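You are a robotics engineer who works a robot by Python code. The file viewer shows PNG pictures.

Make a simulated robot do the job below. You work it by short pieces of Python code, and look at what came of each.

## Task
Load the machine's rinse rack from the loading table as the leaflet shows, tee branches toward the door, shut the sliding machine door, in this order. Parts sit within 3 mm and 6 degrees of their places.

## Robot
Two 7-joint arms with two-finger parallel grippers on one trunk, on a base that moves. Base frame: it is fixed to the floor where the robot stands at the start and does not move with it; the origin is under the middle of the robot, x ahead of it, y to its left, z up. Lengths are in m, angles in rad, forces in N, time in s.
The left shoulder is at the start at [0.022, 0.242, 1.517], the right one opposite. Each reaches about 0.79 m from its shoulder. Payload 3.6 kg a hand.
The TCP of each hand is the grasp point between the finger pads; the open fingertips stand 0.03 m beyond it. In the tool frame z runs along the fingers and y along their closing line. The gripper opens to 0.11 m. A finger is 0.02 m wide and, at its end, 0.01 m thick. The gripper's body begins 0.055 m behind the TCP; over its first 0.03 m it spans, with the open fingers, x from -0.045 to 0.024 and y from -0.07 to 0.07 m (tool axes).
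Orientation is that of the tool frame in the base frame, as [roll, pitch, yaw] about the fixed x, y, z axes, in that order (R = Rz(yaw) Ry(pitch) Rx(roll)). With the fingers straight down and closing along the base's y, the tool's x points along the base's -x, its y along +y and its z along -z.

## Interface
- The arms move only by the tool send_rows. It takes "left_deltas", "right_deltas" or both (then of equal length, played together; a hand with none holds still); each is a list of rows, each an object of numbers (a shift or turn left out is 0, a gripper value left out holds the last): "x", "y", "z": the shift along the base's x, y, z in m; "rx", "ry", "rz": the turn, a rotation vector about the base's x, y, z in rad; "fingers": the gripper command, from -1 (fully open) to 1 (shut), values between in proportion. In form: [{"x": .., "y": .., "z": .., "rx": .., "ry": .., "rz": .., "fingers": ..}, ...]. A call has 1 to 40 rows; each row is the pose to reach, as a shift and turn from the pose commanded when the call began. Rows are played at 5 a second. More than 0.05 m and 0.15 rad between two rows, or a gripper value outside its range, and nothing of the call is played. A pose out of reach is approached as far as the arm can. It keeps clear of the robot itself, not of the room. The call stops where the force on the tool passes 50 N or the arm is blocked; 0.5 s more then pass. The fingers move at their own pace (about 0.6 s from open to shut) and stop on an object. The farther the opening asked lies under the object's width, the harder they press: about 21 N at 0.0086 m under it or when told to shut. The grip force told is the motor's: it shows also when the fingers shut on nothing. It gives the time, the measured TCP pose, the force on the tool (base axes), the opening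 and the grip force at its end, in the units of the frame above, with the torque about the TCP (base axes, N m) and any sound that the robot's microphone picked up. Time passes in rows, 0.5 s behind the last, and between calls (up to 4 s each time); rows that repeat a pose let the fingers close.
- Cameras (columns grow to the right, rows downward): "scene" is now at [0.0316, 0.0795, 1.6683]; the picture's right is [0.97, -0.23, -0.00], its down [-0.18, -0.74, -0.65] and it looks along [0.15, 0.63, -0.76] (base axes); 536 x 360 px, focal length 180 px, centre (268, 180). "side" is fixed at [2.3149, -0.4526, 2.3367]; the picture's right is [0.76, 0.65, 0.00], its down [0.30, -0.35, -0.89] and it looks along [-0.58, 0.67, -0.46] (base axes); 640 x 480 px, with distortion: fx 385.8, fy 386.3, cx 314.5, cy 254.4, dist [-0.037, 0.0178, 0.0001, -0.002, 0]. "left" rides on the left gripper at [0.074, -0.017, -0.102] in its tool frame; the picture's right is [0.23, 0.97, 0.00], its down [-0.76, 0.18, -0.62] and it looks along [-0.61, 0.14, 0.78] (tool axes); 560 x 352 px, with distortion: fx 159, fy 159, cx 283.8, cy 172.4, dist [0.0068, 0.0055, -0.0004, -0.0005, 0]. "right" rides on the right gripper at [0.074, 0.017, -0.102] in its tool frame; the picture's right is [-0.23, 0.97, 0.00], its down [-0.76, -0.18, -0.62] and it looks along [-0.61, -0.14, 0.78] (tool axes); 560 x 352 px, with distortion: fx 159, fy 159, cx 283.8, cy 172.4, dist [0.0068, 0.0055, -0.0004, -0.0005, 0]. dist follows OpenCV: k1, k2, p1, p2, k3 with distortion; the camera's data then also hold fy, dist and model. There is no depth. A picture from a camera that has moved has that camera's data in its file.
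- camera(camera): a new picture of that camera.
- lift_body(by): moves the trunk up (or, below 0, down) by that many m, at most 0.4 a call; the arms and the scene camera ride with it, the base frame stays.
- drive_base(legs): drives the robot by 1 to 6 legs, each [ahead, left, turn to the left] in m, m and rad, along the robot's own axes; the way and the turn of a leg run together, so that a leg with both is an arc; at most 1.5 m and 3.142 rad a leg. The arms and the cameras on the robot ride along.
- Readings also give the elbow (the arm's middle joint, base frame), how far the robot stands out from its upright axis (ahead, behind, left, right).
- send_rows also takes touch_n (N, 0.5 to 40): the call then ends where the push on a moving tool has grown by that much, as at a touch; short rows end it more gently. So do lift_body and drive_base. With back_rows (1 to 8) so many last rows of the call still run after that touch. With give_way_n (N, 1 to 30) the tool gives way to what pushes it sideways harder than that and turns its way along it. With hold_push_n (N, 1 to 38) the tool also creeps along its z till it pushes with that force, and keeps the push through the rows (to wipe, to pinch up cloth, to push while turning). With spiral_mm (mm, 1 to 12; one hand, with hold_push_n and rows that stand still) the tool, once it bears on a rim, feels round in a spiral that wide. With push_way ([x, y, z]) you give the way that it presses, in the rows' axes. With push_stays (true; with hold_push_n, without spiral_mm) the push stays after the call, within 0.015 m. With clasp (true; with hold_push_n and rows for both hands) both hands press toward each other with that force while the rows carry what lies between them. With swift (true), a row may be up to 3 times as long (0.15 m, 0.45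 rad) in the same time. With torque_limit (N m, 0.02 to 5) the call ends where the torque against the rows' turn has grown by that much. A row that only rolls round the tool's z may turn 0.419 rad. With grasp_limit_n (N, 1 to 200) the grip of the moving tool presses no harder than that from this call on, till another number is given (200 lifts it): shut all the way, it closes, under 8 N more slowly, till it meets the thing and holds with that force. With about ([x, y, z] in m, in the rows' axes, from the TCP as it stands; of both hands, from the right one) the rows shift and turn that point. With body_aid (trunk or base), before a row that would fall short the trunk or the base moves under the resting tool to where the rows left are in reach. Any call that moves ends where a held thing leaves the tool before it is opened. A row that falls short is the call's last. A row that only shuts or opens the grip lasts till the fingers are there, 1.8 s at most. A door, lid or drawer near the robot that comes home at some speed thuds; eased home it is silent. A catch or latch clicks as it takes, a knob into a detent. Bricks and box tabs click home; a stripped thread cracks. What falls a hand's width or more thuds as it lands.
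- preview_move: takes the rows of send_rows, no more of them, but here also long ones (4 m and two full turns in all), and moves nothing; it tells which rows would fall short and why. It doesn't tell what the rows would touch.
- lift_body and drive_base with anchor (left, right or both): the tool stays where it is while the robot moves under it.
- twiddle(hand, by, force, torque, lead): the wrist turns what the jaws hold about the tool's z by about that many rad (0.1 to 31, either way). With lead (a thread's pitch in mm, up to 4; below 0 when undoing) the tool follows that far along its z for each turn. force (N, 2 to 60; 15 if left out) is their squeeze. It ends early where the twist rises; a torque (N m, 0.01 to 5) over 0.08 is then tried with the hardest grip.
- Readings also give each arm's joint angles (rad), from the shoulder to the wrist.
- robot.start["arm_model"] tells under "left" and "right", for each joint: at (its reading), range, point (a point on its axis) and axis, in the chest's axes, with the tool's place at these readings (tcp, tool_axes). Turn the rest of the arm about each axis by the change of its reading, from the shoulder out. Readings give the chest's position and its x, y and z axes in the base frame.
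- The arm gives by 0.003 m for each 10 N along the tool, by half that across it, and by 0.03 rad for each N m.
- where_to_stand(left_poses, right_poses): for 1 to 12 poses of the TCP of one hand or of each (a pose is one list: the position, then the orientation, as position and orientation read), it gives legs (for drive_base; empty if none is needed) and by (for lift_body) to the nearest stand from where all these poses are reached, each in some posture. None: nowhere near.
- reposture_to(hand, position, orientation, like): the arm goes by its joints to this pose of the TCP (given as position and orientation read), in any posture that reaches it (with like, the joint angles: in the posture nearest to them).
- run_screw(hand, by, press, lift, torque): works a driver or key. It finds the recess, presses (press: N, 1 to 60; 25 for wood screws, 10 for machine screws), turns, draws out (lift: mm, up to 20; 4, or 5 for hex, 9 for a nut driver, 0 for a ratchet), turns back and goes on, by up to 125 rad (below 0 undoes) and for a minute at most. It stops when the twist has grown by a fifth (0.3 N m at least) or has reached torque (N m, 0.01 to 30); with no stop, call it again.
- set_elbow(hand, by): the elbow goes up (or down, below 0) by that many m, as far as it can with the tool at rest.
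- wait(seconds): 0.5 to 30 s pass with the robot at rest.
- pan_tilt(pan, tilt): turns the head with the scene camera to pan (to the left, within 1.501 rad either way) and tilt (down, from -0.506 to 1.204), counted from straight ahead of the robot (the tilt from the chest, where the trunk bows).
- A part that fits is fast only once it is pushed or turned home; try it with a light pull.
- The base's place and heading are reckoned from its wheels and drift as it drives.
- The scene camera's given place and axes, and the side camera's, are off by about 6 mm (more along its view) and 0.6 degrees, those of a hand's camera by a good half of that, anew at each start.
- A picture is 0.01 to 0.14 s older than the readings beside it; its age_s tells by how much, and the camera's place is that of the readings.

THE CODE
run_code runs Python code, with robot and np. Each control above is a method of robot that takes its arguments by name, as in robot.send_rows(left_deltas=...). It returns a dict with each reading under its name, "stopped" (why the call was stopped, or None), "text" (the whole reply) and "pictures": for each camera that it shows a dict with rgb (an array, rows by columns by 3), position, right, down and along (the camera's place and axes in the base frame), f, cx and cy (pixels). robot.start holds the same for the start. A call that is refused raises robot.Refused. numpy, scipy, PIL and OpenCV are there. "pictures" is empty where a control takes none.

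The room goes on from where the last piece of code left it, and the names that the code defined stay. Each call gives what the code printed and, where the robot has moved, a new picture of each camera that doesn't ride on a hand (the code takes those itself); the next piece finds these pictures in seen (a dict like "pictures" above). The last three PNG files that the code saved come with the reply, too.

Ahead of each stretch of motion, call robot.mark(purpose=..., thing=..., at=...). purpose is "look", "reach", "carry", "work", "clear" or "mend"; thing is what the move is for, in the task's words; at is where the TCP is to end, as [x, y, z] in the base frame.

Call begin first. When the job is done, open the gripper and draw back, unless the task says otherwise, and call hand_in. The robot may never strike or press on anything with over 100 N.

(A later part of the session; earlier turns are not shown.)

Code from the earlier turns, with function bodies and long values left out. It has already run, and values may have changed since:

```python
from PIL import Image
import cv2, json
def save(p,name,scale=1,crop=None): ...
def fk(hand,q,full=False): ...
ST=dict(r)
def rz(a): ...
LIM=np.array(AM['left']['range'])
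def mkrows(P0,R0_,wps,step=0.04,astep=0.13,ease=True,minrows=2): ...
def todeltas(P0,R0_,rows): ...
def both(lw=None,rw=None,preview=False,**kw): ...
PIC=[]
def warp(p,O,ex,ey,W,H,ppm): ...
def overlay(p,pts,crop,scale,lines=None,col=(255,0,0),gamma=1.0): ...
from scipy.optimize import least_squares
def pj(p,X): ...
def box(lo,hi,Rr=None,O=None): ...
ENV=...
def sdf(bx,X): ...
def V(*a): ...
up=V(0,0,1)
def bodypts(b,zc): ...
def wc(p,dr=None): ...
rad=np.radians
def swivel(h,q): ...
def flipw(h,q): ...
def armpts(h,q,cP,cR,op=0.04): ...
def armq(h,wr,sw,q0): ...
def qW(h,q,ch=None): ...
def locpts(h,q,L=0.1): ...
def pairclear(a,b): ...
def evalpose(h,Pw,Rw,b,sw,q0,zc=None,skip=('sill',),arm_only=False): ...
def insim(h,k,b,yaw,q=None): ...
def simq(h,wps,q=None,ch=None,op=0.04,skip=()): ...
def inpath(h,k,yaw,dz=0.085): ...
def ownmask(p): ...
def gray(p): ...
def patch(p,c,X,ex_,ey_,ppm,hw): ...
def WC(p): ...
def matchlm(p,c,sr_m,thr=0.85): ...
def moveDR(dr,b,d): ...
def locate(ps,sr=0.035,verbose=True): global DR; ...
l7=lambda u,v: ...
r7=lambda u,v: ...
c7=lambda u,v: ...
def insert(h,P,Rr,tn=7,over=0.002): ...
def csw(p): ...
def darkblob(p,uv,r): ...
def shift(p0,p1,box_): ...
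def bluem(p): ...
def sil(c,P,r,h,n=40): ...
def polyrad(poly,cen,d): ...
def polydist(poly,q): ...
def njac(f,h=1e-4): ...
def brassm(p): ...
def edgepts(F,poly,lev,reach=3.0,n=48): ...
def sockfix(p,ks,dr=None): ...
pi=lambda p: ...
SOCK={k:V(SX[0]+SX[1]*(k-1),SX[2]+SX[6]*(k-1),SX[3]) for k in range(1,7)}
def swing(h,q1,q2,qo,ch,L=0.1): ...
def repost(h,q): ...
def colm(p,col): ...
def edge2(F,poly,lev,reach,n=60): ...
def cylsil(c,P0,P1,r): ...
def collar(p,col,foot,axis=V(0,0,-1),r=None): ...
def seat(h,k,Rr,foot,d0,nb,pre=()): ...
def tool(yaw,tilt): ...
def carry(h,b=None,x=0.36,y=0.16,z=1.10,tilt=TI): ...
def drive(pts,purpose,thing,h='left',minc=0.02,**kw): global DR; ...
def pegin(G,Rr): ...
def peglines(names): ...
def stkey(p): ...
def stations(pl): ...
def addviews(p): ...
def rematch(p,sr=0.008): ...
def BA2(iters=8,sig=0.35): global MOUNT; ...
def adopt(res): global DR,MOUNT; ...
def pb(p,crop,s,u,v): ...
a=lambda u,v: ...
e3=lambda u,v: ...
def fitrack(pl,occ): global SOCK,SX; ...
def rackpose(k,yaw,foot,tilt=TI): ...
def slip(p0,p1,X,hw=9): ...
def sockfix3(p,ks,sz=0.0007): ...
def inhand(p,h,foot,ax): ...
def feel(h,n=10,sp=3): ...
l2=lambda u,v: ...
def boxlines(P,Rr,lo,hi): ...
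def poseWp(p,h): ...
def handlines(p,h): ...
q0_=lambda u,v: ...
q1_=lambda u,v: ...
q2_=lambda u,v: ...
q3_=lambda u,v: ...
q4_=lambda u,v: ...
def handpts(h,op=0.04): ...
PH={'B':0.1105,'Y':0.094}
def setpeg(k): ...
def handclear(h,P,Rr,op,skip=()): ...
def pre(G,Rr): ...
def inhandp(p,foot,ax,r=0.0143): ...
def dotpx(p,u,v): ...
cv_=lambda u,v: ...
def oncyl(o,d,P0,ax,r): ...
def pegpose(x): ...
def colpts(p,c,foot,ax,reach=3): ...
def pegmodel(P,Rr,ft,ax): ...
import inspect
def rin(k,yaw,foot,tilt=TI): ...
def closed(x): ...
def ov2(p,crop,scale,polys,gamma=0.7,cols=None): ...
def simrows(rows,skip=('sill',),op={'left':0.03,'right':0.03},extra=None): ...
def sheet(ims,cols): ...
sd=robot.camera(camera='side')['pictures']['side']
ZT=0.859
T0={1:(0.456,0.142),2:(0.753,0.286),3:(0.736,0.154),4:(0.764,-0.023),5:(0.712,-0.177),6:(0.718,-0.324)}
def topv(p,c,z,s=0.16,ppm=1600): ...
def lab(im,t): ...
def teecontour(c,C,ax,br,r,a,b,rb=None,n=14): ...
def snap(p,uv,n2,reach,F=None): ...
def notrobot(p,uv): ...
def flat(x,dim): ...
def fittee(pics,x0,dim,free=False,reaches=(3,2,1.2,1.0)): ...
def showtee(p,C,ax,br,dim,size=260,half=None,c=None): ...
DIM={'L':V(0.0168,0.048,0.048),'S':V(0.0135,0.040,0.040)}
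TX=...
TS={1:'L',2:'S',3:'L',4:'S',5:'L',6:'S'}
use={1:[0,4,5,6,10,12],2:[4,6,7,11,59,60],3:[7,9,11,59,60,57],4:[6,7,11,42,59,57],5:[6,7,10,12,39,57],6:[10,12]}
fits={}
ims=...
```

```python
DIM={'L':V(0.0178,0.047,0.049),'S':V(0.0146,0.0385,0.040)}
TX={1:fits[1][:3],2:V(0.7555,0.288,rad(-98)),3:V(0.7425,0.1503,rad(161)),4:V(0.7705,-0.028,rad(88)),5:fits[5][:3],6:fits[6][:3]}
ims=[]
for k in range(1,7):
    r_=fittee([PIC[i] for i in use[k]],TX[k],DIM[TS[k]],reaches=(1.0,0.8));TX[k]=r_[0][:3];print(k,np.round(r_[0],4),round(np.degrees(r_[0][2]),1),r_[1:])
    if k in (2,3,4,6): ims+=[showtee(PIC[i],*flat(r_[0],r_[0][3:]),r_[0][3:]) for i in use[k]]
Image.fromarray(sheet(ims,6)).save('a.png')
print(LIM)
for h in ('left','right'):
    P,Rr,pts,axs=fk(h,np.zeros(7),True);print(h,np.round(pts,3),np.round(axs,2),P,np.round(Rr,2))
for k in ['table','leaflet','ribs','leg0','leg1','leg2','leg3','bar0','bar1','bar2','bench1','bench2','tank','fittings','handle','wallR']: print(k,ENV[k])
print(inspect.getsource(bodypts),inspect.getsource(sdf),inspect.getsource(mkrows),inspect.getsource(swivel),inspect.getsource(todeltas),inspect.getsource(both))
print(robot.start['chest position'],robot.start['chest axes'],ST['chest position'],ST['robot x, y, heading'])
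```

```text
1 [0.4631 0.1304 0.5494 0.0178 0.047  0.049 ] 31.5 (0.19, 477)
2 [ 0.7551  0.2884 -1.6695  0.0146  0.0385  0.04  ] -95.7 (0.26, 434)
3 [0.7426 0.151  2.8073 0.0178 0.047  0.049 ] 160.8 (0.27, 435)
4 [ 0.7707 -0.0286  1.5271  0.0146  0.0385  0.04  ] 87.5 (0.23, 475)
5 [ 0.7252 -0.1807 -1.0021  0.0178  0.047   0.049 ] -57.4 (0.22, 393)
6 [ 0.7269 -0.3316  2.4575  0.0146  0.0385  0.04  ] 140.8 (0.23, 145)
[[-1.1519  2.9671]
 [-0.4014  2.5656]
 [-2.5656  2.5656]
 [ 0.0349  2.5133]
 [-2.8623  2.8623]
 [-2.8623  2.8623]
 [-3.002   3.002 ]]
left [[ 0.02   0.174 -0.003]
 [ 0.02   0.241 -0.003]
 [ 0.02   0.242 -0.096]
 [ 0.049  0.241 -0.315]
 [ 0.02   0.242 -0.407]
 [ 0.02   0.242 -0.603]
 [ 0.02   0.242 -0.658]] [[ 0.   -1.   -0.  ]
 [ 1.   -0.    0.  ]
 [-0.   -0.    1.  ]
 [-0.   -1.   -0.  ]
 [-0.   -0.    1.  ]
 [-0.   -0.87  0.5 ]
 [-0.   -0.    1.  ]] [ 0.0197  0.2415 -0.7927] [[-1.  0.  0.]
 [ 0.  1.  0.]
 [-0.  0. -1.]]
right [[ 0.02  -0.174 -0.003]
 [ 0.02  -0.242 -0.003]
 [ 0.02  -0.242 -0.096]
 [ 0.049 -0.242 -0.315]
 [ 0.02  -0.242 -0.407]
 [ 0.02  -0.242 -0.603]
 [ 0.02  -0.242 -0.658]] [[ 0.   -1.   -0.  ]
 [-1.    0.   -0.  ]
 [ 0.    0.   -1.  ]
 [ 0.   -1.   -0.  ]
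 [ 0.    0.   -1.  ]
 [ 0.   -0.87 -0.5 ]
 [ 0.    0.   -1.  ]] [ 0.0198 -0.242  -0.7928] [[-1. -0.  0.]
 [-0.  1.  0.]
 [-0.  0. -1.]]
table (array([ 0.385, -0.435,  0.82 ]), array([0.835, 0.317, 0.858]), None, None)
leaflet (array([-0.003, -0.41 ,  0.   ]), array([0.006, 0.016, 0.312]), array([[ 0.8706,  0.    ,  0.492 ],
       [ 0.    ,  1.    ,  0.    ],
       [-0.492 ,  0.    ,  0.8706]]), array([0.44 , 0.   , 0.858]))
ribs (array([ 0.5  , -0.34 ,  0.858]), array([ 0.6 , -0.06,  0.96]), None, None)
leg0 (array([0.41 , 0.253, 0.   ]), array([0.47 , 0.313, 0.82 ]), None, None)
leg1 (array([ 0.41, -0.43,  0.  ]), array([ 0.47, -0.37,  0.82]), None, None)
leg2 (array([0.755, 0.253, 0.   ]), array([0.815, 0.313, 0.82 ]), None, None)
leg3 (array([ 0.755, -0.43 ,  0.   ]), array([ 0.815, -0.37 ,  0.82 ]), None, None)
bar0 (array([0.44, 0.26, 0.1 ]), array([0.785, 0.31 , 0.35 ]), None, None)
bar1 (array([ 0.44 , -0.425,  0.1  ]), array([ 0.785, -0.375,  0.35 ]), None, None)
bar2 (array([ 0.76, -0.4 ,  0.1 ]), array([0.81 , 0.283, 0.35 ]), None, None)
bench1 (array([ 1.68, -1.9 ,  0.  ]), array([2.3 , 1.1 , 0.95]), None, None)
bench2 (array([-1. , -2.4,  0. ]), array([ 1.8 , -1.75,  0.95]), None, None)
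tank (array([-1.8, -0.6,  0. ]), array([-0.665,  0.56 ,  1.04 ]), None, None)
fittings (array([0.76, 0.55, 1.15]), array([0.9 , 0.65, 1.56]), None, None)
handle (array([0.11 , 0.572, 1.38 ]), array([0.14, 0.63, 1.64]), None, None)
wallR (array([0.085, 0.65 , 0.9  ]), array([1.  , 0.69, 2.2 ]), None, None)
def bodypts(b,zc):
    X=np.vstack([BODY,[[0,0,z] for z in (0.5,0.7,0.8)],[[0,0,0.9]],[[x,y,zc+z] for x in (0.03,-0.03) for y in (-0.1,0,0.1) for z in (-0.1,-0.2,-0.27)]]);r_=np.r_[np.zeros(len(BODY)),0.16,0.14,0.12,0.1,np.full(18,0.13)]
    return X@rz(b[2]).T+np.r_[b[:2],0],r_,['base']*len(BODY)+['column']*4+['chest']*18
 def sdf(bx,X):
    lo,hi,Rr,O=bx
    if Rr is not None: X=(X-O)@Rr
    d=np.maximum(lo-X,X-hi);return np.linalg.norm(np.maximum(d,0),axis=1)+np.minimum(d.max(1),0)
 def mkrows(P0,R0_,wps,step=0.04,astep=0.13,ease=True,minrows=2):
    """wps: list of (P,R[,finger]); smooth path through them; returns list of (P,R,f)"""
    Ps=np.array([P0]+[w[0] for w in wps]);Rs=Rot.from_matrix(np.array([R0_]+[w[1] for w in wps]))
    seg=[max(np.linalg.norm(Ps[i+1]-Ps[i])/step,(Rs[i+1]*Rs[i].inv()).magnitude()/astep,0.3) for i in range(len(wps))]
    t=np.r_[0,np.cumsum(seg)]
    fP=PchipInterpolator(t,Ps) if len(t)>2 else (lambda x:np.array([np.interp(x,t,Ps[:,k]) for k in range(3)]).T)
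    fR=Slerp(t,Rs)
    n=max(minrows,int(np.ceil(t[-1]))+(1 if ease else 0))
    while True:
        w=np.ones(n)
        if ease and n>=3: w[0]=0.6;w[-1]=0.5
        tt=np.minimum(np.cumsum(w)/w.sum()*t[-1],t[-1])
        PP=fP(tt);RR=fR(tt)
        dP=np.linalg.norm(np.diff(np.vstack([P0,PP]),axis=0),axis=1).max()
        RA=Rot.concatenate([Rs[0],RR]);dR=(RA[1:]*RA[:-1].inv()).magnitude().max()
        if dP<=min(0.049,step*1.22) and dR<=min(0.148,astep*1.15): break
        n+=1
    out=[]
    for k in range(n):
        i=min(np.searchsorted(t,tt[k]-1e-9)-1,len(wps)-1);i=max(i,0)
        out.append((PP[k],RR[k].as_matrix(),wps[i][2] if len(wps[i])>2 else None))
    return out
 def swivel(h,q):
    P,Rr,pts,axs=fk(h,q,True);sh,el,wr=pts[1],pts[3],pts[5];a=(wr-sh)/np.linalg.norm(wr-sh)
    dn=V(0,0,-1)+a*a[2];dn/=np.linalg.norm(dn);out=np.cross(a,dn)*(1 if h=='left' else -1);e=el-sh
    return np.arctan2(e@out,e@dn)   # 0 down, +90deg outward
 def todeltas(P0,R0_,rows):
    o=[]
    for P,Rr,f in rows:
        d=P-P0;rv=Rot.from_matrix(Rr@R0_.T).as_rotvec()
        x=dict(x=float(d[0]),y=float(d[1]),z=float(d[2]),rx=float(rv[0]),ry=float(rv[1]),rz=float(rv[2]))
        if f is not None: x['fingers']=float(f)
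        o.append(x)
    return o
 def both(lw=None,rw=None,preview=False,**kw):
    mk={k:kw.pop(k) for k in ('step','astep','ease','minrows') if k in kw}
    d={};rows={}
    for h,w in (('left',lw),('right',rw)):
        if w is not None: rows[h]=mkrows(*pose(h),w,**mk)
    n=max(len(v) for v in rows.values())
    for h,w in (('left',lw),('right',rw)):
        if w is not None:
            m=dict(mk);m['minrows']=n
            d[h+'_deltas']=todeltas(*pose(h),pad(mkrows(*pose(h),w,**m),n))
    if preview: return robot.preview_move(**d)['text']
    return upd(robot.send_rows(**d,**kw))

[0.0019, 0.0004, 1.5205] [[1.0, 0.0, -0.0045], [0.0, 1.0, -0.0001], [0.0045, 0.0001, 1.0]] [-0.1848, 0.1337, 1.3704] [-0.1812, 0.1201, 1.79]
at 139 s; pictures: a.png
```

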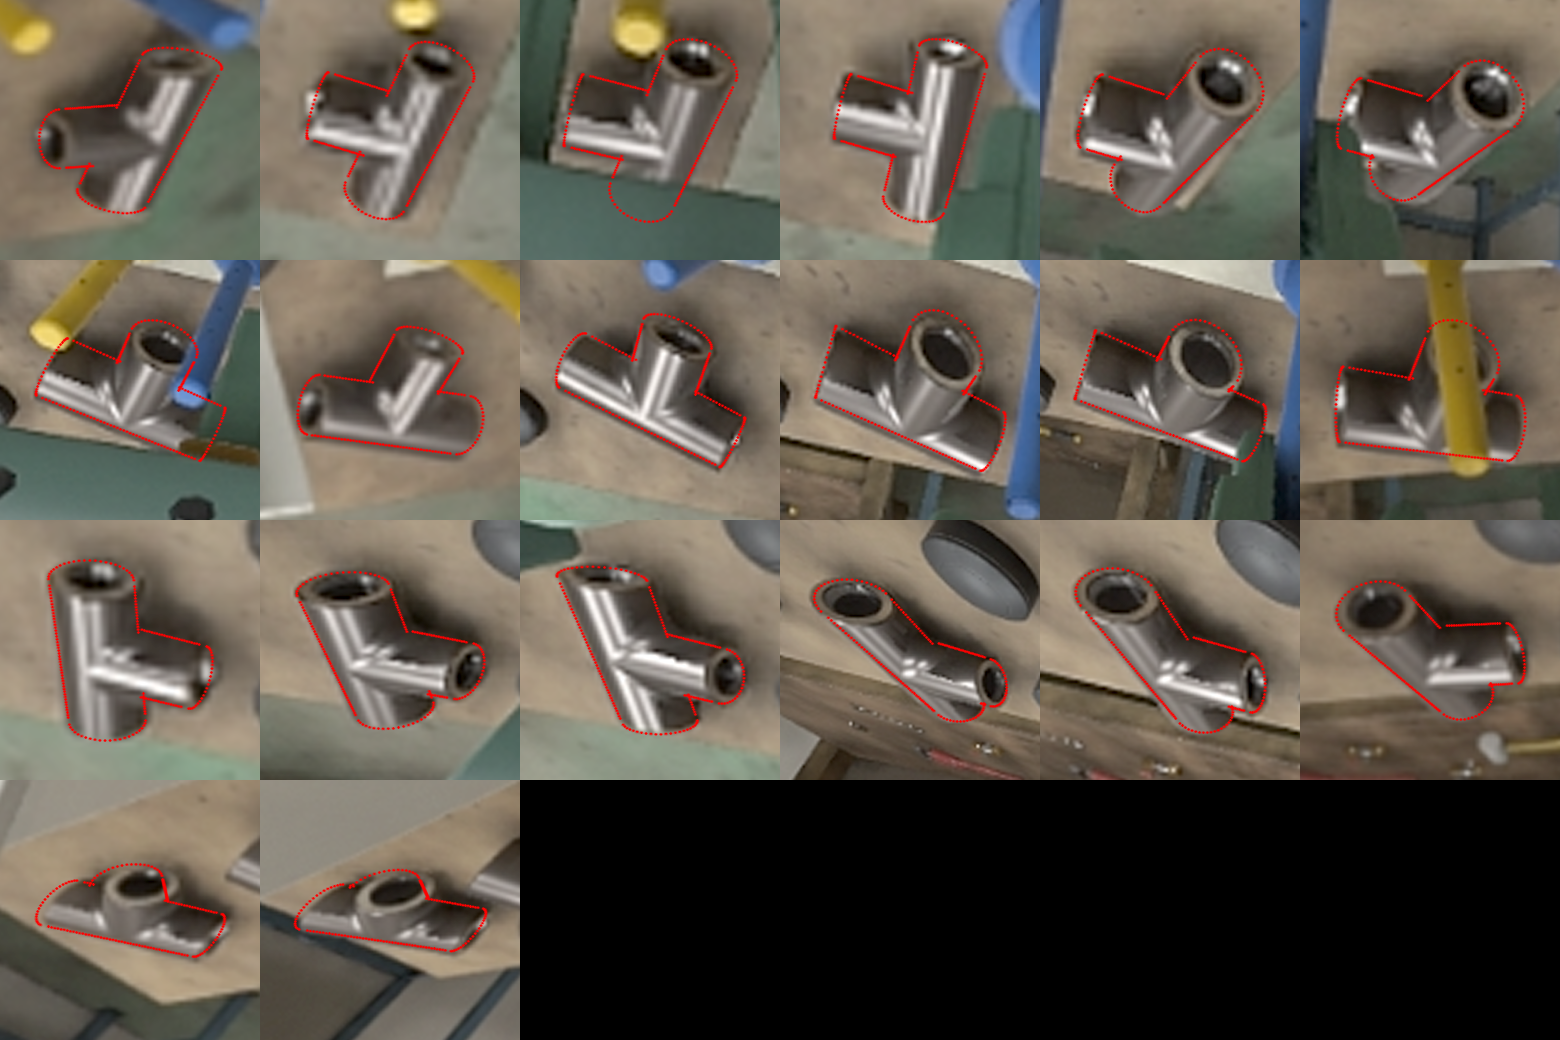

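```python
def fitcyl(pics,x0,z0,r,hh,free=False,reaches=(4,2,1)):
    x=np.r_[x0,r,hh];cs=[wc(p) for p in pics]
    for reach in reaches:
        obs=[]
        for p,c in zip(pics,cs):
            S=sil(c,V(x[0],x[1],z0+x[3]),x[2],x[3]);m=S.mean(0);t=np.roll(S,-1,0)-np.roll(S,1,0);n2=np.c_[t[:,1],-t[:,0]];n2/=np.linalg.norm(n2,axis=1)[:,None]
            q,ok=snap(p,S,n2,reach);ok&=notrobot(p,S);obs.append((c,q[ok]))
        def f(y):
            y=np.r_[y,x[len(y):]];return np.concatenate([polydist(sil(c,V(y[0],y[1],z0+y[3]),y[2],y[3]),q) for c,q in obs if len(q)])
        y0=x if free else x[:2];s_=least_squares(f,y0,jac=njac(f),loss='cauchy',f_scale=0.4,x_scale=0.001);x[:len(y0)]=s_.x
    return x,round(float(np.median(np.abs(s_.fun))),2),len(s_.fun)
def zoomat(p,X,hw,size=260,polys=(),c=None,gamma=0.6):
    c=c or wc(p);m=pj(c,X)[0][0];s=size/(2*hw);A=np.array([[s,0,size/2-s*m[0]],[0,s,size/2-s*m[1]]]);im=cv2.warpAffine(p['rgb'],A,(size,size),flags=cv2.INTER_CUBIC);im=(255*(im/255.)**gamma).astype(np.uint8)
    for l in polys: cv2.polylines(im,[np.round((np.c_[l,np.ones(len(l))]@A.T)*16).astype(np.int32)],True,(255,0,0),1,cv2.LINE_AA,4)
    return im
C0={1:(0.48,0.256),2:(0.623,0.067),3:(0.695,0.052),4:(0.785,0.05),5:(0.688,-0.064),6:(0.768,-0.117)}
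usec={1:[0,4,6,7,40,54],2:[6,7,10,39,57,58],3:[6,7,39,57,58,59],4:[6,7,11,42,59,60],5:[6,7,10,39,57,58],6:[6,7,39,57,58,59]}
CX={};ims=[]
for k in C0:
    r_=fitcyl([PIC[i] for i in usec[k]],C0[k],ZT,0.018,0.011,free=True);CX[k]=r_[0];print(k,np.round(r_[0],4),r_[1:]);x=r_[0]
    for i in usec[k]:
        c=wc(PIC[i]);S=sil(c,V(x[0],x[1],ZT+x[3]),x[2],x[3]);ims.append(zoomat(PIC[i],V(x[0],x[1],ZT+0.005),np.ptp(S,axis=0).max()*0.8,polys=[S]))
Image.fromarray(sheet(ims,6)).save('a.png')
```

```text
1 [0.4804 0.2582 0.0184 0.0157] (0.22, 355)
2 [0.6276 0.0656 0.0185 0.015 ] (0.17, 382)
3 [0.6911 0.055  0.0183 0.0151] (0.21, 396)
4 [0.7787 0.0543 0.018  0.0161] (0.19, 334)
5 [ 0.6861 -0.0595  0.0181  0.0154] (0.22, 395)
6 [ 0.7602 -0.1116  0.018   0.0158] (0.22, 396)
at 139 s; pictures: a.png
```

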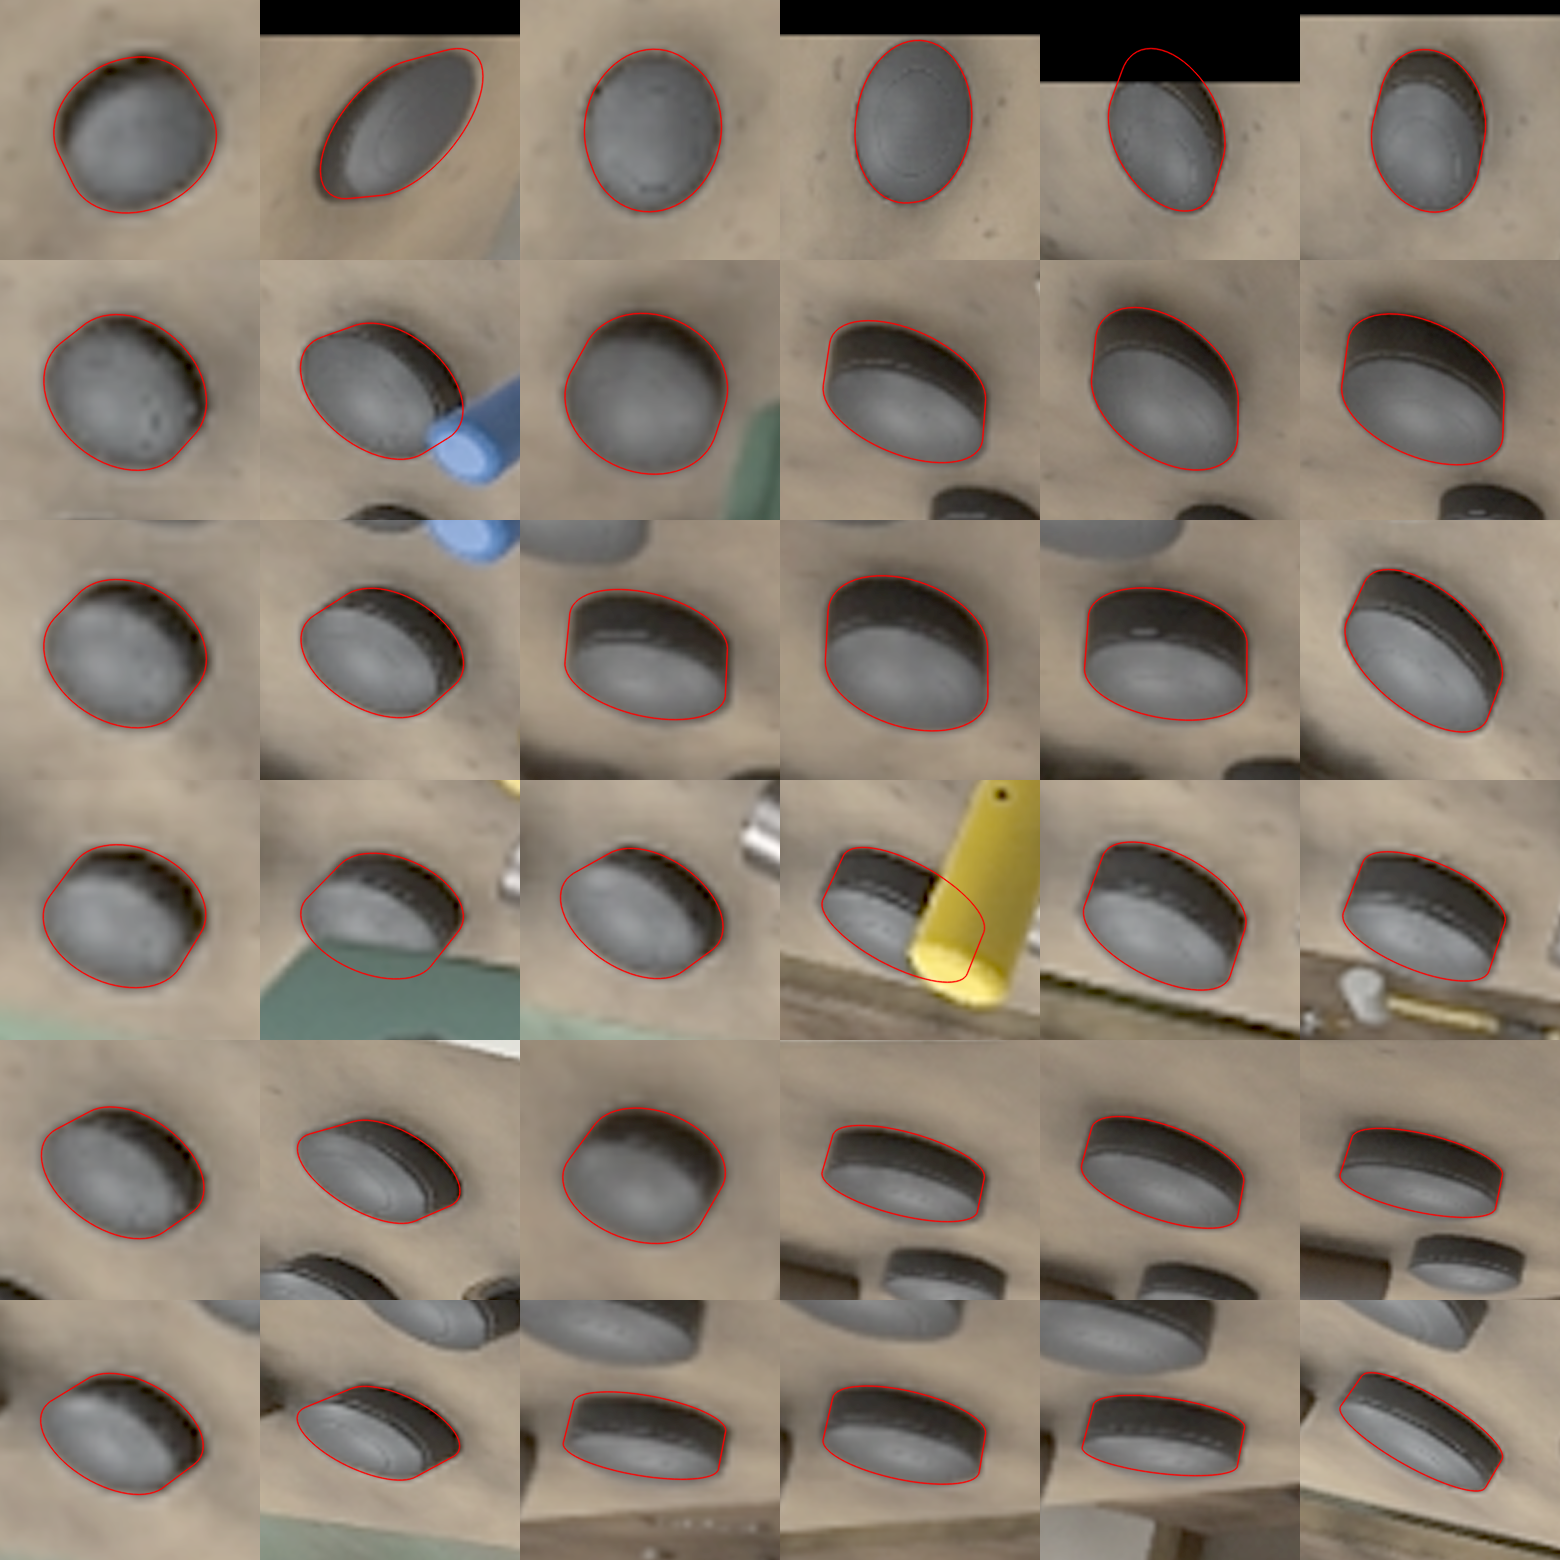

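```python
def teebox(name,C,ax,br,dim):
    M=np.array([ax,br,np.cross(ax,br)]).T;r,a,b=dim
    ENV[name]=box((-a,-r,-r),(a,r,r),M,np.array(C));ENV[name+'b']=box((-r,0,-r),(r,b,r),M,np.array(C))
for k in TX: teebox('T%d'%k,*flat(TX[k],DIM[TS[k]]),DIM[TS[k]])
for k in CX: ENV['C%d'%k]=box((CX[k][0]-0.017,CX[k][1]-0.017,ZT),(CX[k][0]+0.017,CX[k][1]+0.017,ZT+0.016))
ENV['plate']=box((0.56,0.135,ZT),(0.655,0.277,0.8795))
def bl(k):
    lo,hi,Rr,O=ENV[k];out=[]
    for a in range(3):
        for i in (0,1):
            for j in (0,1):
                p=np.zeros((8,3));b_,c_=(a+1)%3,(a+2)%3;p[:,a]=np.linspace(lo[a],hi[a],8);p[:,b_]=(lo,hi)[i][b_];p[:,c_]=(lo,hi)[j][c_]
                out.append(p if Rr is None else p@Rr.T+O)
    return out
L_=sum([bl(k) for k in ('leaflet','ribs','plate','table')],[])
Image.fromarray(overlay(wc(sd),None,(25,310,225,460),6,lines=L_)).save('a.png')
Image.fromarray(overlay(wc(PIC[56]),None,(200,130,520,290),4,lines=L_)).save('b.png')
Image.fromarray(overlay(wc(PIC[6]),None,(0,0,400,230),3,lines=sum([bl(k) for k in ('leaflet','plate')],[]))).save('c.png')
```

```text
at 139 s; pictures: a.png, b.png, c.png
```

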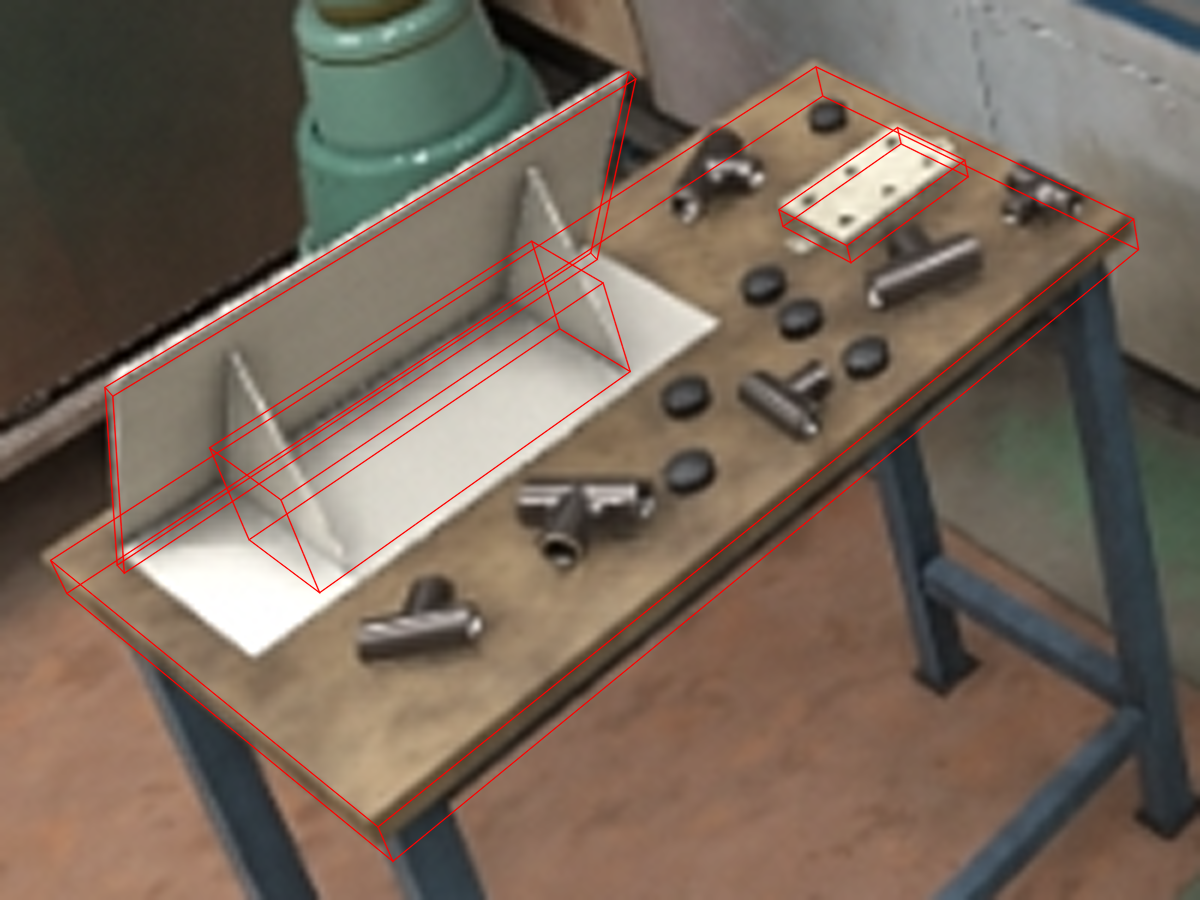

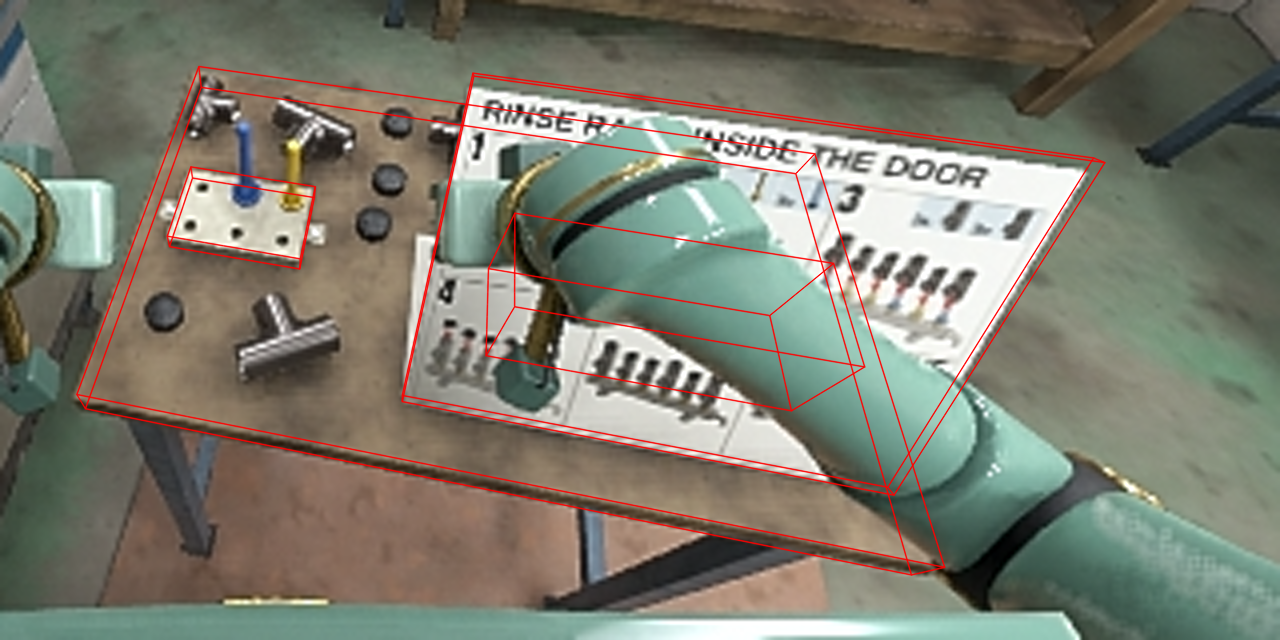

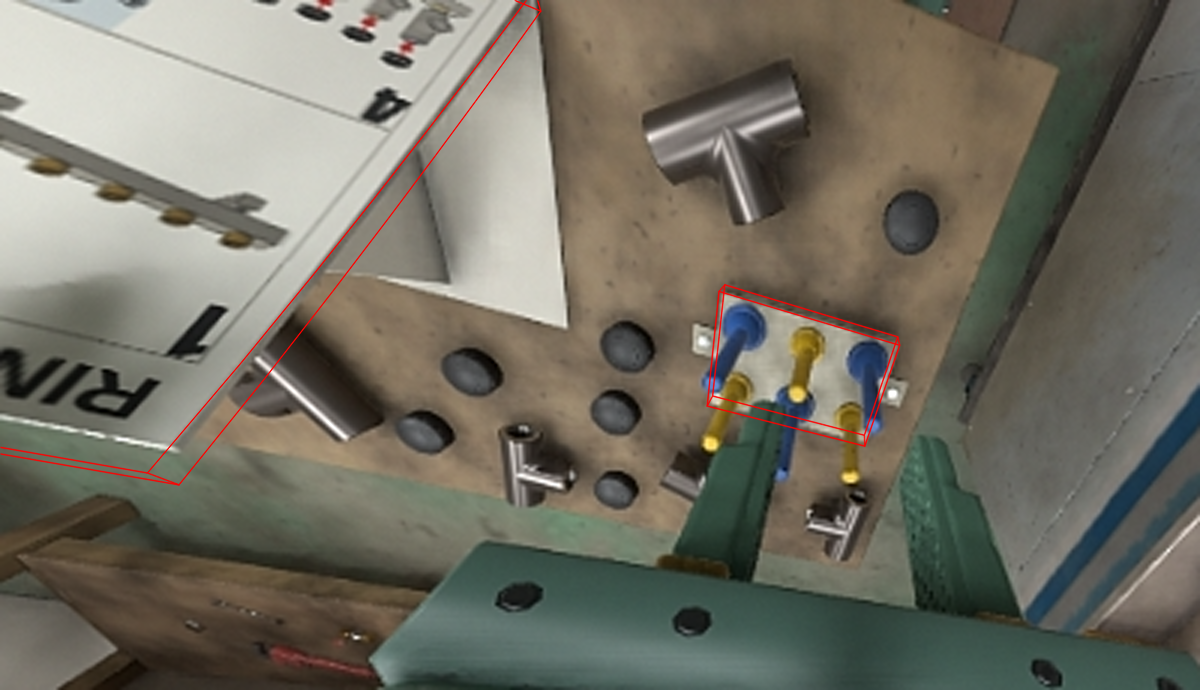

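```python
def direct(k,side,gam=30,cl=0.004,gap=0.003,x=None):
    """side +1: hand comes from the right (+u) at the rack.  returns TCP pose, and tee frame"""
    dim=DIM[TS[k]];r=dim[0];C,_,br=flat(TX[k] if x is None else x,dim);ax=side*np.cross(br,up);g=rad(gam)
    zt=-(np.cos(g)*ax+np.sin(g)*up);xt=-np.sin(g)*ax+np.cos(g)*up
    Kn=-r+cl+0.01*np.cos(g);Ka=(r+gap-Kn*np.sin(g))/np.cos(g);K=C+Ka*ax+Kn*up
    return K-0.03*zt,np.array([xt,np.cross(zt,xt),zt]).T,(C,ax,br)
def intool(P,Rr,fr): return Rr.T@(fr[0]-P),Rr.T@fr[1],Rr.T@fr[2]
def seat(k,sz): return SOCK[k]+V(0,0,0.004+DIM[sz][1])
def placepose(C,held,br=V(0,-1,0),ax=up):
    c,a,b=held;Rr=np.array([ax,br,np.cross(ax,br)]).T@np.array([a,b,np.cross(a,b)]);return C-Rr@c,Rr
def fastarm(h,P,Rr,b,zc,keys,sws=np.radians(np.arange(0,151,10))):
    cR=rz(b[2]);sh=np.r_[b[:2],zc]+cR@V(0.034,0.242 if h=='left' else -0.242,-0.003);wr=P-0.1897*Rr[:,2];D=np.linalg.norm(wr-sh);l1,l2=0.3133,0.2895
    if D>0.594 or D<0.27: return None
    a=(wr-sh)/D;dn=-up+a*a[2];dn/=np.linalg.norm(dn);out=np.cross(a,dn)*(1 if h=='left' else -1)
    x=(D*D+l1*l1-l2*l2)/(2*D);y=np.sqrt(l1*l1-x*x);el=sh+x*a+y*(np.cos(sws)[:,None]*dn+np.sin(sws)[:,None]*out)
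    t=np.linspace(0,1,9)[None,:,None];X=np.concatenate([sh+t*(el[:,None]-sh),el[:,None]+t*(wr-el[:,None])],1);r_=np.r_[np.full(9,0.055),np.linspace(0.052,0.037,9)]
    d=np.min([sdf(ENV[k],X.reshape(-1,3)).reshape(len(sws),-1)-r_ for k in keys],axis=(0,2))
    bend=np.degrees(np.arccos(((wr-el)@Rr[:,2])/l2));d=np.where(bend<110,d,-1);i=(np.minimum(d,0.06)-0.002*abs(sws-0.8)).argmax()
    return round(float(d[i]),3),int(np.degrees(sws[i])+.5),int(bend[i]),round(D,3)
BK=['table','leaflet','leg0','leg1','leg2','leg3','bar0','bar1','bar2','sill','tank','cabinet']
def bodyclear(b,zc):
    X,r_,nm=bodypts(b,zc);return min((sdf(ENV[k],X)-r_).min() for k in BK)
near=[(u,w,rad(a)) for u in (0.1,0.14,0.18,0.22) for w in np.arange(-0.3,0.26,0.05) for a in range(-60,46,15)]
near=[b for b in near if bodyclear(b,1.37)>0.035];print(len(near))
AK=['table','leaflet','door','sill','wallR','handle']
def search(P,Rr,stands,hs=('left','right'),zs=(1.37,),top=3):
    for h in hs:
        res=[]
        for zc in zs:
            for b in stands:
                r_=fastarm(h,P,Rr,b,zc,AK)
                if r_ and r_[0]>0.02: res.append((r_,np.round(b[:2],2).tolist(),int(round(np.degrees(b[2]))),zc))
        res.sort(key=lambda x:(-min(x[0][0],0.05),x[0][3]));print('    ',h,len(res),res[:top])
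for k in range(1,7):
    for side in (1,-1):
        P,Rr,fr=direct(k,side);hc=handclear('left',P,Rr,2*DIM[TS[k]][0]+0.016,skip=('T%d'%k,'T%db'%k,'table'))
        print('T',k,'from','right' if side>0 else 'left','wrist',np.round(P-0.19*Rr[:,2],3),hc[:2]);search(P,Rr,near,zs=(1.37,1.27),top=2)
```

```text
266
T 1 from right wrist [ 0.577 -0.055  0.982] [(-0.03, 'ribs', 122), (-0.004, 'leaflet', 23)]
     left 0 []
     right 0 []
T 1 from left wrist [0.35  0.316 0.982] [(0.019, 'C1', 0), (0.054, 'leg0', 63)]
     left 516 [((0.091, 50, 51, np.float64(0.287)), [0.1, 0.2], -60, 1.27), ((0.091, 50, 30, np.float64(0.291)), [0.1, 0.15], -45, 1.27)]
     right 115 [((0.091, 110, 104, np.float64(0.36)), [0.1, 0.25], 45, 1.27), ((0.091, 110, 105, np.float64(0.392)), [0.1, 0.2], 45, 1.27)]
T 2 from right wrist [0.544 0.309 0.982] [(-0.005, 'plate', 75), (0.049, 'leg2', 98)]
     left 380 [((0.087, 50, 24, np.float64(0.324)), [0.22, 0.1], -60, 1.27), ((0.087, 50, 22, np.float64(0.333)), [0.22, 0.05], -45, 1.27)]
     right 60 [((0.064, 120, 81, np.float64(0.432)), [0.1, 0.25], 45, 1.27), ((0.064, 120, 89, np.float64(0.452)), [0.18, 0.15], 45, 1.27)]
T 2 from left wrist [0.966 0.268 0.982] [(0.043, 'leg2', 94), (0.059, 'T3', 102)]
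     left 0 []
     right 0 []
T 3 from right wrist [0.814 0.356 0.982] [(-0.006, 'T2', 75), (-0.006, 'T2b', 75)]
     left 36 [((0.093, 50, 99, np.float64(0.494)), [0.22, 0.1], -60, 1.27), ((0.093, 50, 105, np.float64(0.512)), [0.22, 0.05], -60, 1.27)]
     right 0 []
T 3 from left wrist [ 0.671 -0.054  0.982] [(-0.001, 'C3', 66), (0.01, 'T4', 77)]
     left 101 [((0.06, 150, 87, np.float64(0.363)), [0.22, -0.15], -60, 1.27), ((0.062, 140, 93, np.float64(0.366)), [0.22, -0.1], -60, 1.27)]
     right 29 [((0.054, 150, 44, np.float64(0.386)), [0.22, 0.05], 45, 1.27), ((0.057, 150, 46, np.float64(0.395)), [0.22, -0.0], 45, 1.27)]
T 4 from right wrist [ 0.982 -0.038  0.982] [(0.034, 'C6', 102), (0.035, 'C4', 104)]
     left 0 []
     right 0 []
T 4 from left wrist [ 0.559 -0.019  0.982] [(-0.015, 'leaflet', 122), (-0.006, 'ribs', 122)]
     left 0 []
     right 0 []
T 5 from right wrist [ 0.542 -0.298  0.982] [(-0.043, 'ribs', 123), (-0.03, 'leaflet', 122)]
     left 0 []
     right 0 []
T 5 from left wrist [ 0.908 -0.064  0.982] [(-0.001, 'C6', 97), (0.021, 'T4', 19)]
     left 13 [((0.054, 150, 83, np.float64(0.543)), [0.22, -0.15], -60, 1.27), ((0.054, 150, 86, np.float64(0.545)), [0.22, -0.2], -60, 1.27)]
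     right 4 [((0.034, 150, 101, np.float64(0.57)), [0.22, 0.1], 45, 1.27), ((0.034, 150, 102, np.float64(0.571)), [0.22, 0.05], 45, 1.27)]
T 6 from right wrist [ 0.861 -0.167  0.982] [(-0.003, 'T5b', 18), (0.017, 'T5', 19)]
     left 19 [((0.064, 150, 62, np.float64(0.506)), [0.22, -0.2], -60, 1.27), ((0.063, 150, 61, np.float64(0.515)), [0.22, -0.15], -60, 1.27)]
     right 16 [((0.054, 150, 92, np.float64(0.53)), [0.22, -0.05], 45, 1.27), ((0.053, 150, 90, np.float64(0.53)), [0.22, -0.0], 45, 1.27)]
T 6 from left wrist [ 0.593 -0.496  0.982] [(0.034, 'ribs', 42), (0.047, 'leg3', 96)]
     left 0 []
     right 178 [((0.06, 90, 32, np.float64(0.391)), [0.22, -0.15], 45, 1.27), ((0.063, 50, 40, np.float64(0.397)), [0.14, -0.25], 45, 1.27)]
at 139 s; pictures: none, as the robot has not moved
```

```python
def handboxes(h,op):
    sg=-1 if h=='left' else 1
    return {'body':box((-0.026,-0.059,-0.10),(0.024,0.059,-0.055)),'motor':box((-0.046,-0.04,-0.10),(0,0.04,-0.055)),'cam':box((0.064,sg*0.019-0.022,-0.135),(0.104,sg*0.019+0.022,-0.092)),
      'brk':box((0.02,sg*0.012-0.02,-0.14),(0.08,sg*0.012+0.02,-0.11)),'neck':box((-0.041,-0.041,-0.16),(0.041,0.041,-0.10)),
      'f1':box((-0.01,op/2,0),(0.01,op/2+0.0098,0.03)),'f2':box((-0.01,-op/2-0.0098,0),(0.01,-op/2,0.03)),'g1':box((-0.01,op/2,-0.055),(0.01,op/2+0.0148,0)),'g2':box((-0.01,-op/2-0.0148,-0.055),(0.01,-op/2,0))}
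def surf(bx,d=0.006,near=None,R_=0.25):
    lo,hi,Rr,O=bx;lo=np.array(lo,float);hi=np.array(hi,float)
    if near is not None:
        c=near if Rr is None else (near-O)@Rr;lo2=np.maximum(lo,c-R_);hi2=np.minimum(hi,c+R_)
        if (lo2>hi2).any(): return np.zeros((0,3))
        lo,hi=lo2,hi2
    g=[np.linspace(lo[i],hi[i],max(2,int((hi[i]-lo[i])/d)+1)) for i in range(3)];out=[]
    for i in range(3):
        for e in (lo[i],hi[i]): gg=list(g);gg[i]=[e];out.append(np.stack(np.meshgrid(*gg,indexing='ij'),-1).reshape(-1,3))
    X=np.vstack(out);return X if Rr is None else X@Rr.T+O
_HP={}
def handsurf(h,op):
    key=(h,round(op,3))
    if key not in _HP:
        hb=handboxes(h,op);ss=[surf(b_,0.005) for b_ in hb.values()];_HP[key]=(np.vstack(ss),sum([[k]*len(s_) for k,s_ in zip(hb,ss)],[]))
    return _HP[key]
def hclear(h,P,Rr,op,skip=(),n=3):
    X,nm=handsurf(h,op);X=P+X@Rr.T;out=[]
    for k,bx in ENV.items():
        if k in skip or sdf(bx,P[None])[0]>0.25: continue
        d=sdf(bx,X);i=d.argmin();out.append((round(float(d[i]),3),k,nm[i]))
    return sorted(out)[:n]
print(ENV['peg6'],PH)
for tk,sk,side in [(1,6,-1),(1,4,-1),(3,4,1),(3,6,1),(2,3,1),(2,5,1),(6,5,-1),(6,3,-1)]:
    for gam in (30,35,40):
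        P,Rr,fr=direct(tk,side,gam);held=intool(P,Rr,fr);Pp,Rp=placepose(seat(sk,TS[tk]),held);op=2*DIM[TS[tk]][0]+0.01
        print('T',tk,'->',sk,side,gam,'table',hclear('left',P,Rr,op+0.006,skip=('T%d'%tk,'T%db'%tk,'table')+(('T2','T2b') if tk==3 else ()),n=1),'| rack',hclear('left',Pp,Rp,op,skip=('peg%d'%sk,)),hclear('right',Pp,Rp,op,skip=('peg%d'%sk,),n=1))
```

```text
(array([-0.0135,  0.7371,  0.9284]), array([-0.0015,  0.7491,  1.0389]), None, None) {'B': 0.1105, 'Y': 0.094}
T 1 -> 6 -1 30 table [(0.019, 'C1', 'body')] | rack [(0.021, 'peg4', 'cam'), (0.026, 'fixture', 'body'), (0.027, 'pedestal', 'g1')] [(0.021, 'peg4', 'cam')]
T 1 -> 6 -1 35 table [(0.025, 'C1', 'body')] | rack [(0.013, 'peg4', 'cam'), (0.025, 'fixture', 'body'), (0.027, 'pedestal', 'g1')] [(0.013, 'peg4', 'cam')]
T 1 -> 6 -1 40 table [(0.032, 'C1', 'g2')] | rack [(0.006, 'peg4', 'cam'), (0.024, 'fixture', 'body'), (0.027, 'pedestal', 'g1')] [(0.006, 'peg4', 'cam')]
T 1 -> 4 -1 30 table [(0.019, 'C1', 'body')] | rack [(0.001, 'hose2', 'body'), (0.018, 'hose', 'neck'), (0.028, 'pedestal', 'g1')] [(-0.008, 'hose', 'cam')]
T 1 -> 4 -1 35 table [(0.025, 'C1', 'body')] | rack [(-0.001, 'hose2', 'body'), (0.006, 'hose', 'neck'), (0.028, 'pedestal', 'g1')] [(-0.008, 'hose', 'cam')]
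T 1 -> 4 -1 40 table [(0.032, 'C1', 'g2')] | rack [(-0.003, 'hose', 'neck'), (-0.001, 'hose2', 'body'), (0.019, 'peg2', 'cam')] [(-0.008, 'hose', 'cam')]
T 3 -> 4 1 30 table [(0.054, 'leg2', 'motor')] | rack [(0.021, 'peg6', 'cam'), (0.027, 'fixture', 'body'), (0.028, 'pedestal', 'g2')] [(0.021, 'peg6', 'cam')]
T 3 -> 4 1 35 table [(0.062, 'leg2', 'motor')] | rack [(0.013, 'peg6', 'cam'), (0.026, 'fixture', 'body'), (0.028, 'pedestal', 'g2')] [(0.013, 'peg6', 'cam')]
T 3 -> 4 1 40 table [(0.063, 'plate', 'f1')] | rack [(0.006, 'peg6', 'cam'), (0.025, 'fixture', 'body'), (0.028, 'pedestal', 'g2')] [(0.006, 'peg6', 'cam')]
T 3 -> 6 1 30 table [(0.054, 'leg2', 'motor')] | rack [(0.012, 'wallR', 'body'), (0.025, 'door', 'body'), (0.027, 'pedestal', 'g2')] [(0.012, 'wallR', 'body')]
T 3 -> 6 1 35 table [(0.062, 'leg2', 'motor')] | rack [(0.004, 'wallR', 'body'), (0.025, 'door', 'body'), (0.027, 'pedestal', 'g2')] [(0.004, 'wallR', 'body')]
T 3 -> 6 1 40 table [(0.063, 'plate', 'f1')] | rack [(-0.003, 'wallR', 'body'), (0.025, 'door', 'body'), (0.027, 'pedestal', 'g2')] [(-0.003, 'wallR', 'body')]
T 2 -> 3 1 30 table [(-0.005, 'plate', 'motor')] | rack [(0.01, 'block', 'f2'), (0.015, 'peg4', 'body'), (0.021, 'hose2', 'motor')] [(0.01, 'block', 'f2')]
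T 2 -> 3 1 35 table [(0.003, 'plate', 'motor')] | rack [(0.01, 'block', 'f2'), (0.011, 'peg4', 'body'), (0.016, 'peg5', 'cam')] [(0.01, 'block', 'f2')]
T 2 -> 3 1 40 table [(0.011, 'plate', 'motor')] | rack [(0.007, 'peg4', 'body'), (0.009, 'peg5', 'cam'), (0.01, 'block', 'f2')] [(0.007, 'peg4', 'body')]
T 2 -> 5 1 30 table [(-0.005, 'plate', 'motor')] | rack [(0.015, 'peg6', 'body'), (0.024, 'fixture', 'body'), (0.029, 'pedestal', 'g2')] [(0.011, 'wallR', 'cam')]
T 2 -> 5 1 35 table [(0.003, 'plate', 'motor')] | rack [(0.011, 'peg6', 'body'), (0.023, 'wallR', 'neck'), (0.024, 'fixture', 'body')] [(0.011, 'peg6', 'body')]
T 2 -> 5 1 40 table [(0.011, 'plate', 'motor')] | rack [(0.007, 'peg6', 'body'), (0.015, 'wallR', 'neck'), (0.023, 'pedestal', 'cam')] [(0.007, 'peg6', 'body')]
T 6 -> 5 -1 30 table [(0.034, 'ribs', 'body')] | rack [(0.015, 'peg4', 'body'), (0.024, 'fixture', 'body'), (0.025, 'peg3', 'cam')] [(0.01, 'block', 'cam')]
T 6 -> 5 -1 35 table [(0.034, 'ribs', 'body')] | rack [(0.011, 'peg4', 'body'), (0.016, 'peg3', 'cam'), (0.024, 'fixture', 'body')] [(0.001, 'block', 'cam')]
T 6 -> 5 -1 40 table [(0.034, 'ribs', 'body')] | rack [(0.007, 'peg4', 'body'), (0.009, 'peg3', 'cam'), (0.017, 'hose2', 'neck')] [(-0.007, 'block', 'cam')]
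T 6 -> 3 -1 30 table [(0.034, 'ribs', 'body')] | rack [(-0.02, 'hose', 'body'), (-0.0, 'hose2', 'body'), (0.001, 'block', 'g1')] [(-0.02, 'hose', 'body')]
T 6 -> 3 -1 35 table [(0.034, 'ribs', 'body')] | rack [(-0.02, 'hose', 'body'), (-0.0, 'hose2', 'body'), (0.001, 'block', 'g1')] [(-0.02, 'hose', 'body')]
T 6 -> 3 -1 40 table [(0.034, 'ribs', 'body')] | rack [(-0.02, 'hose', 'body'), (-0.001, 'peg1', 'cam'), (-0.0, 'hose2', 'body')] [(-0.02, 'hose', 'body')]
at 139 s; pictures: none, as the robot has not moved
```

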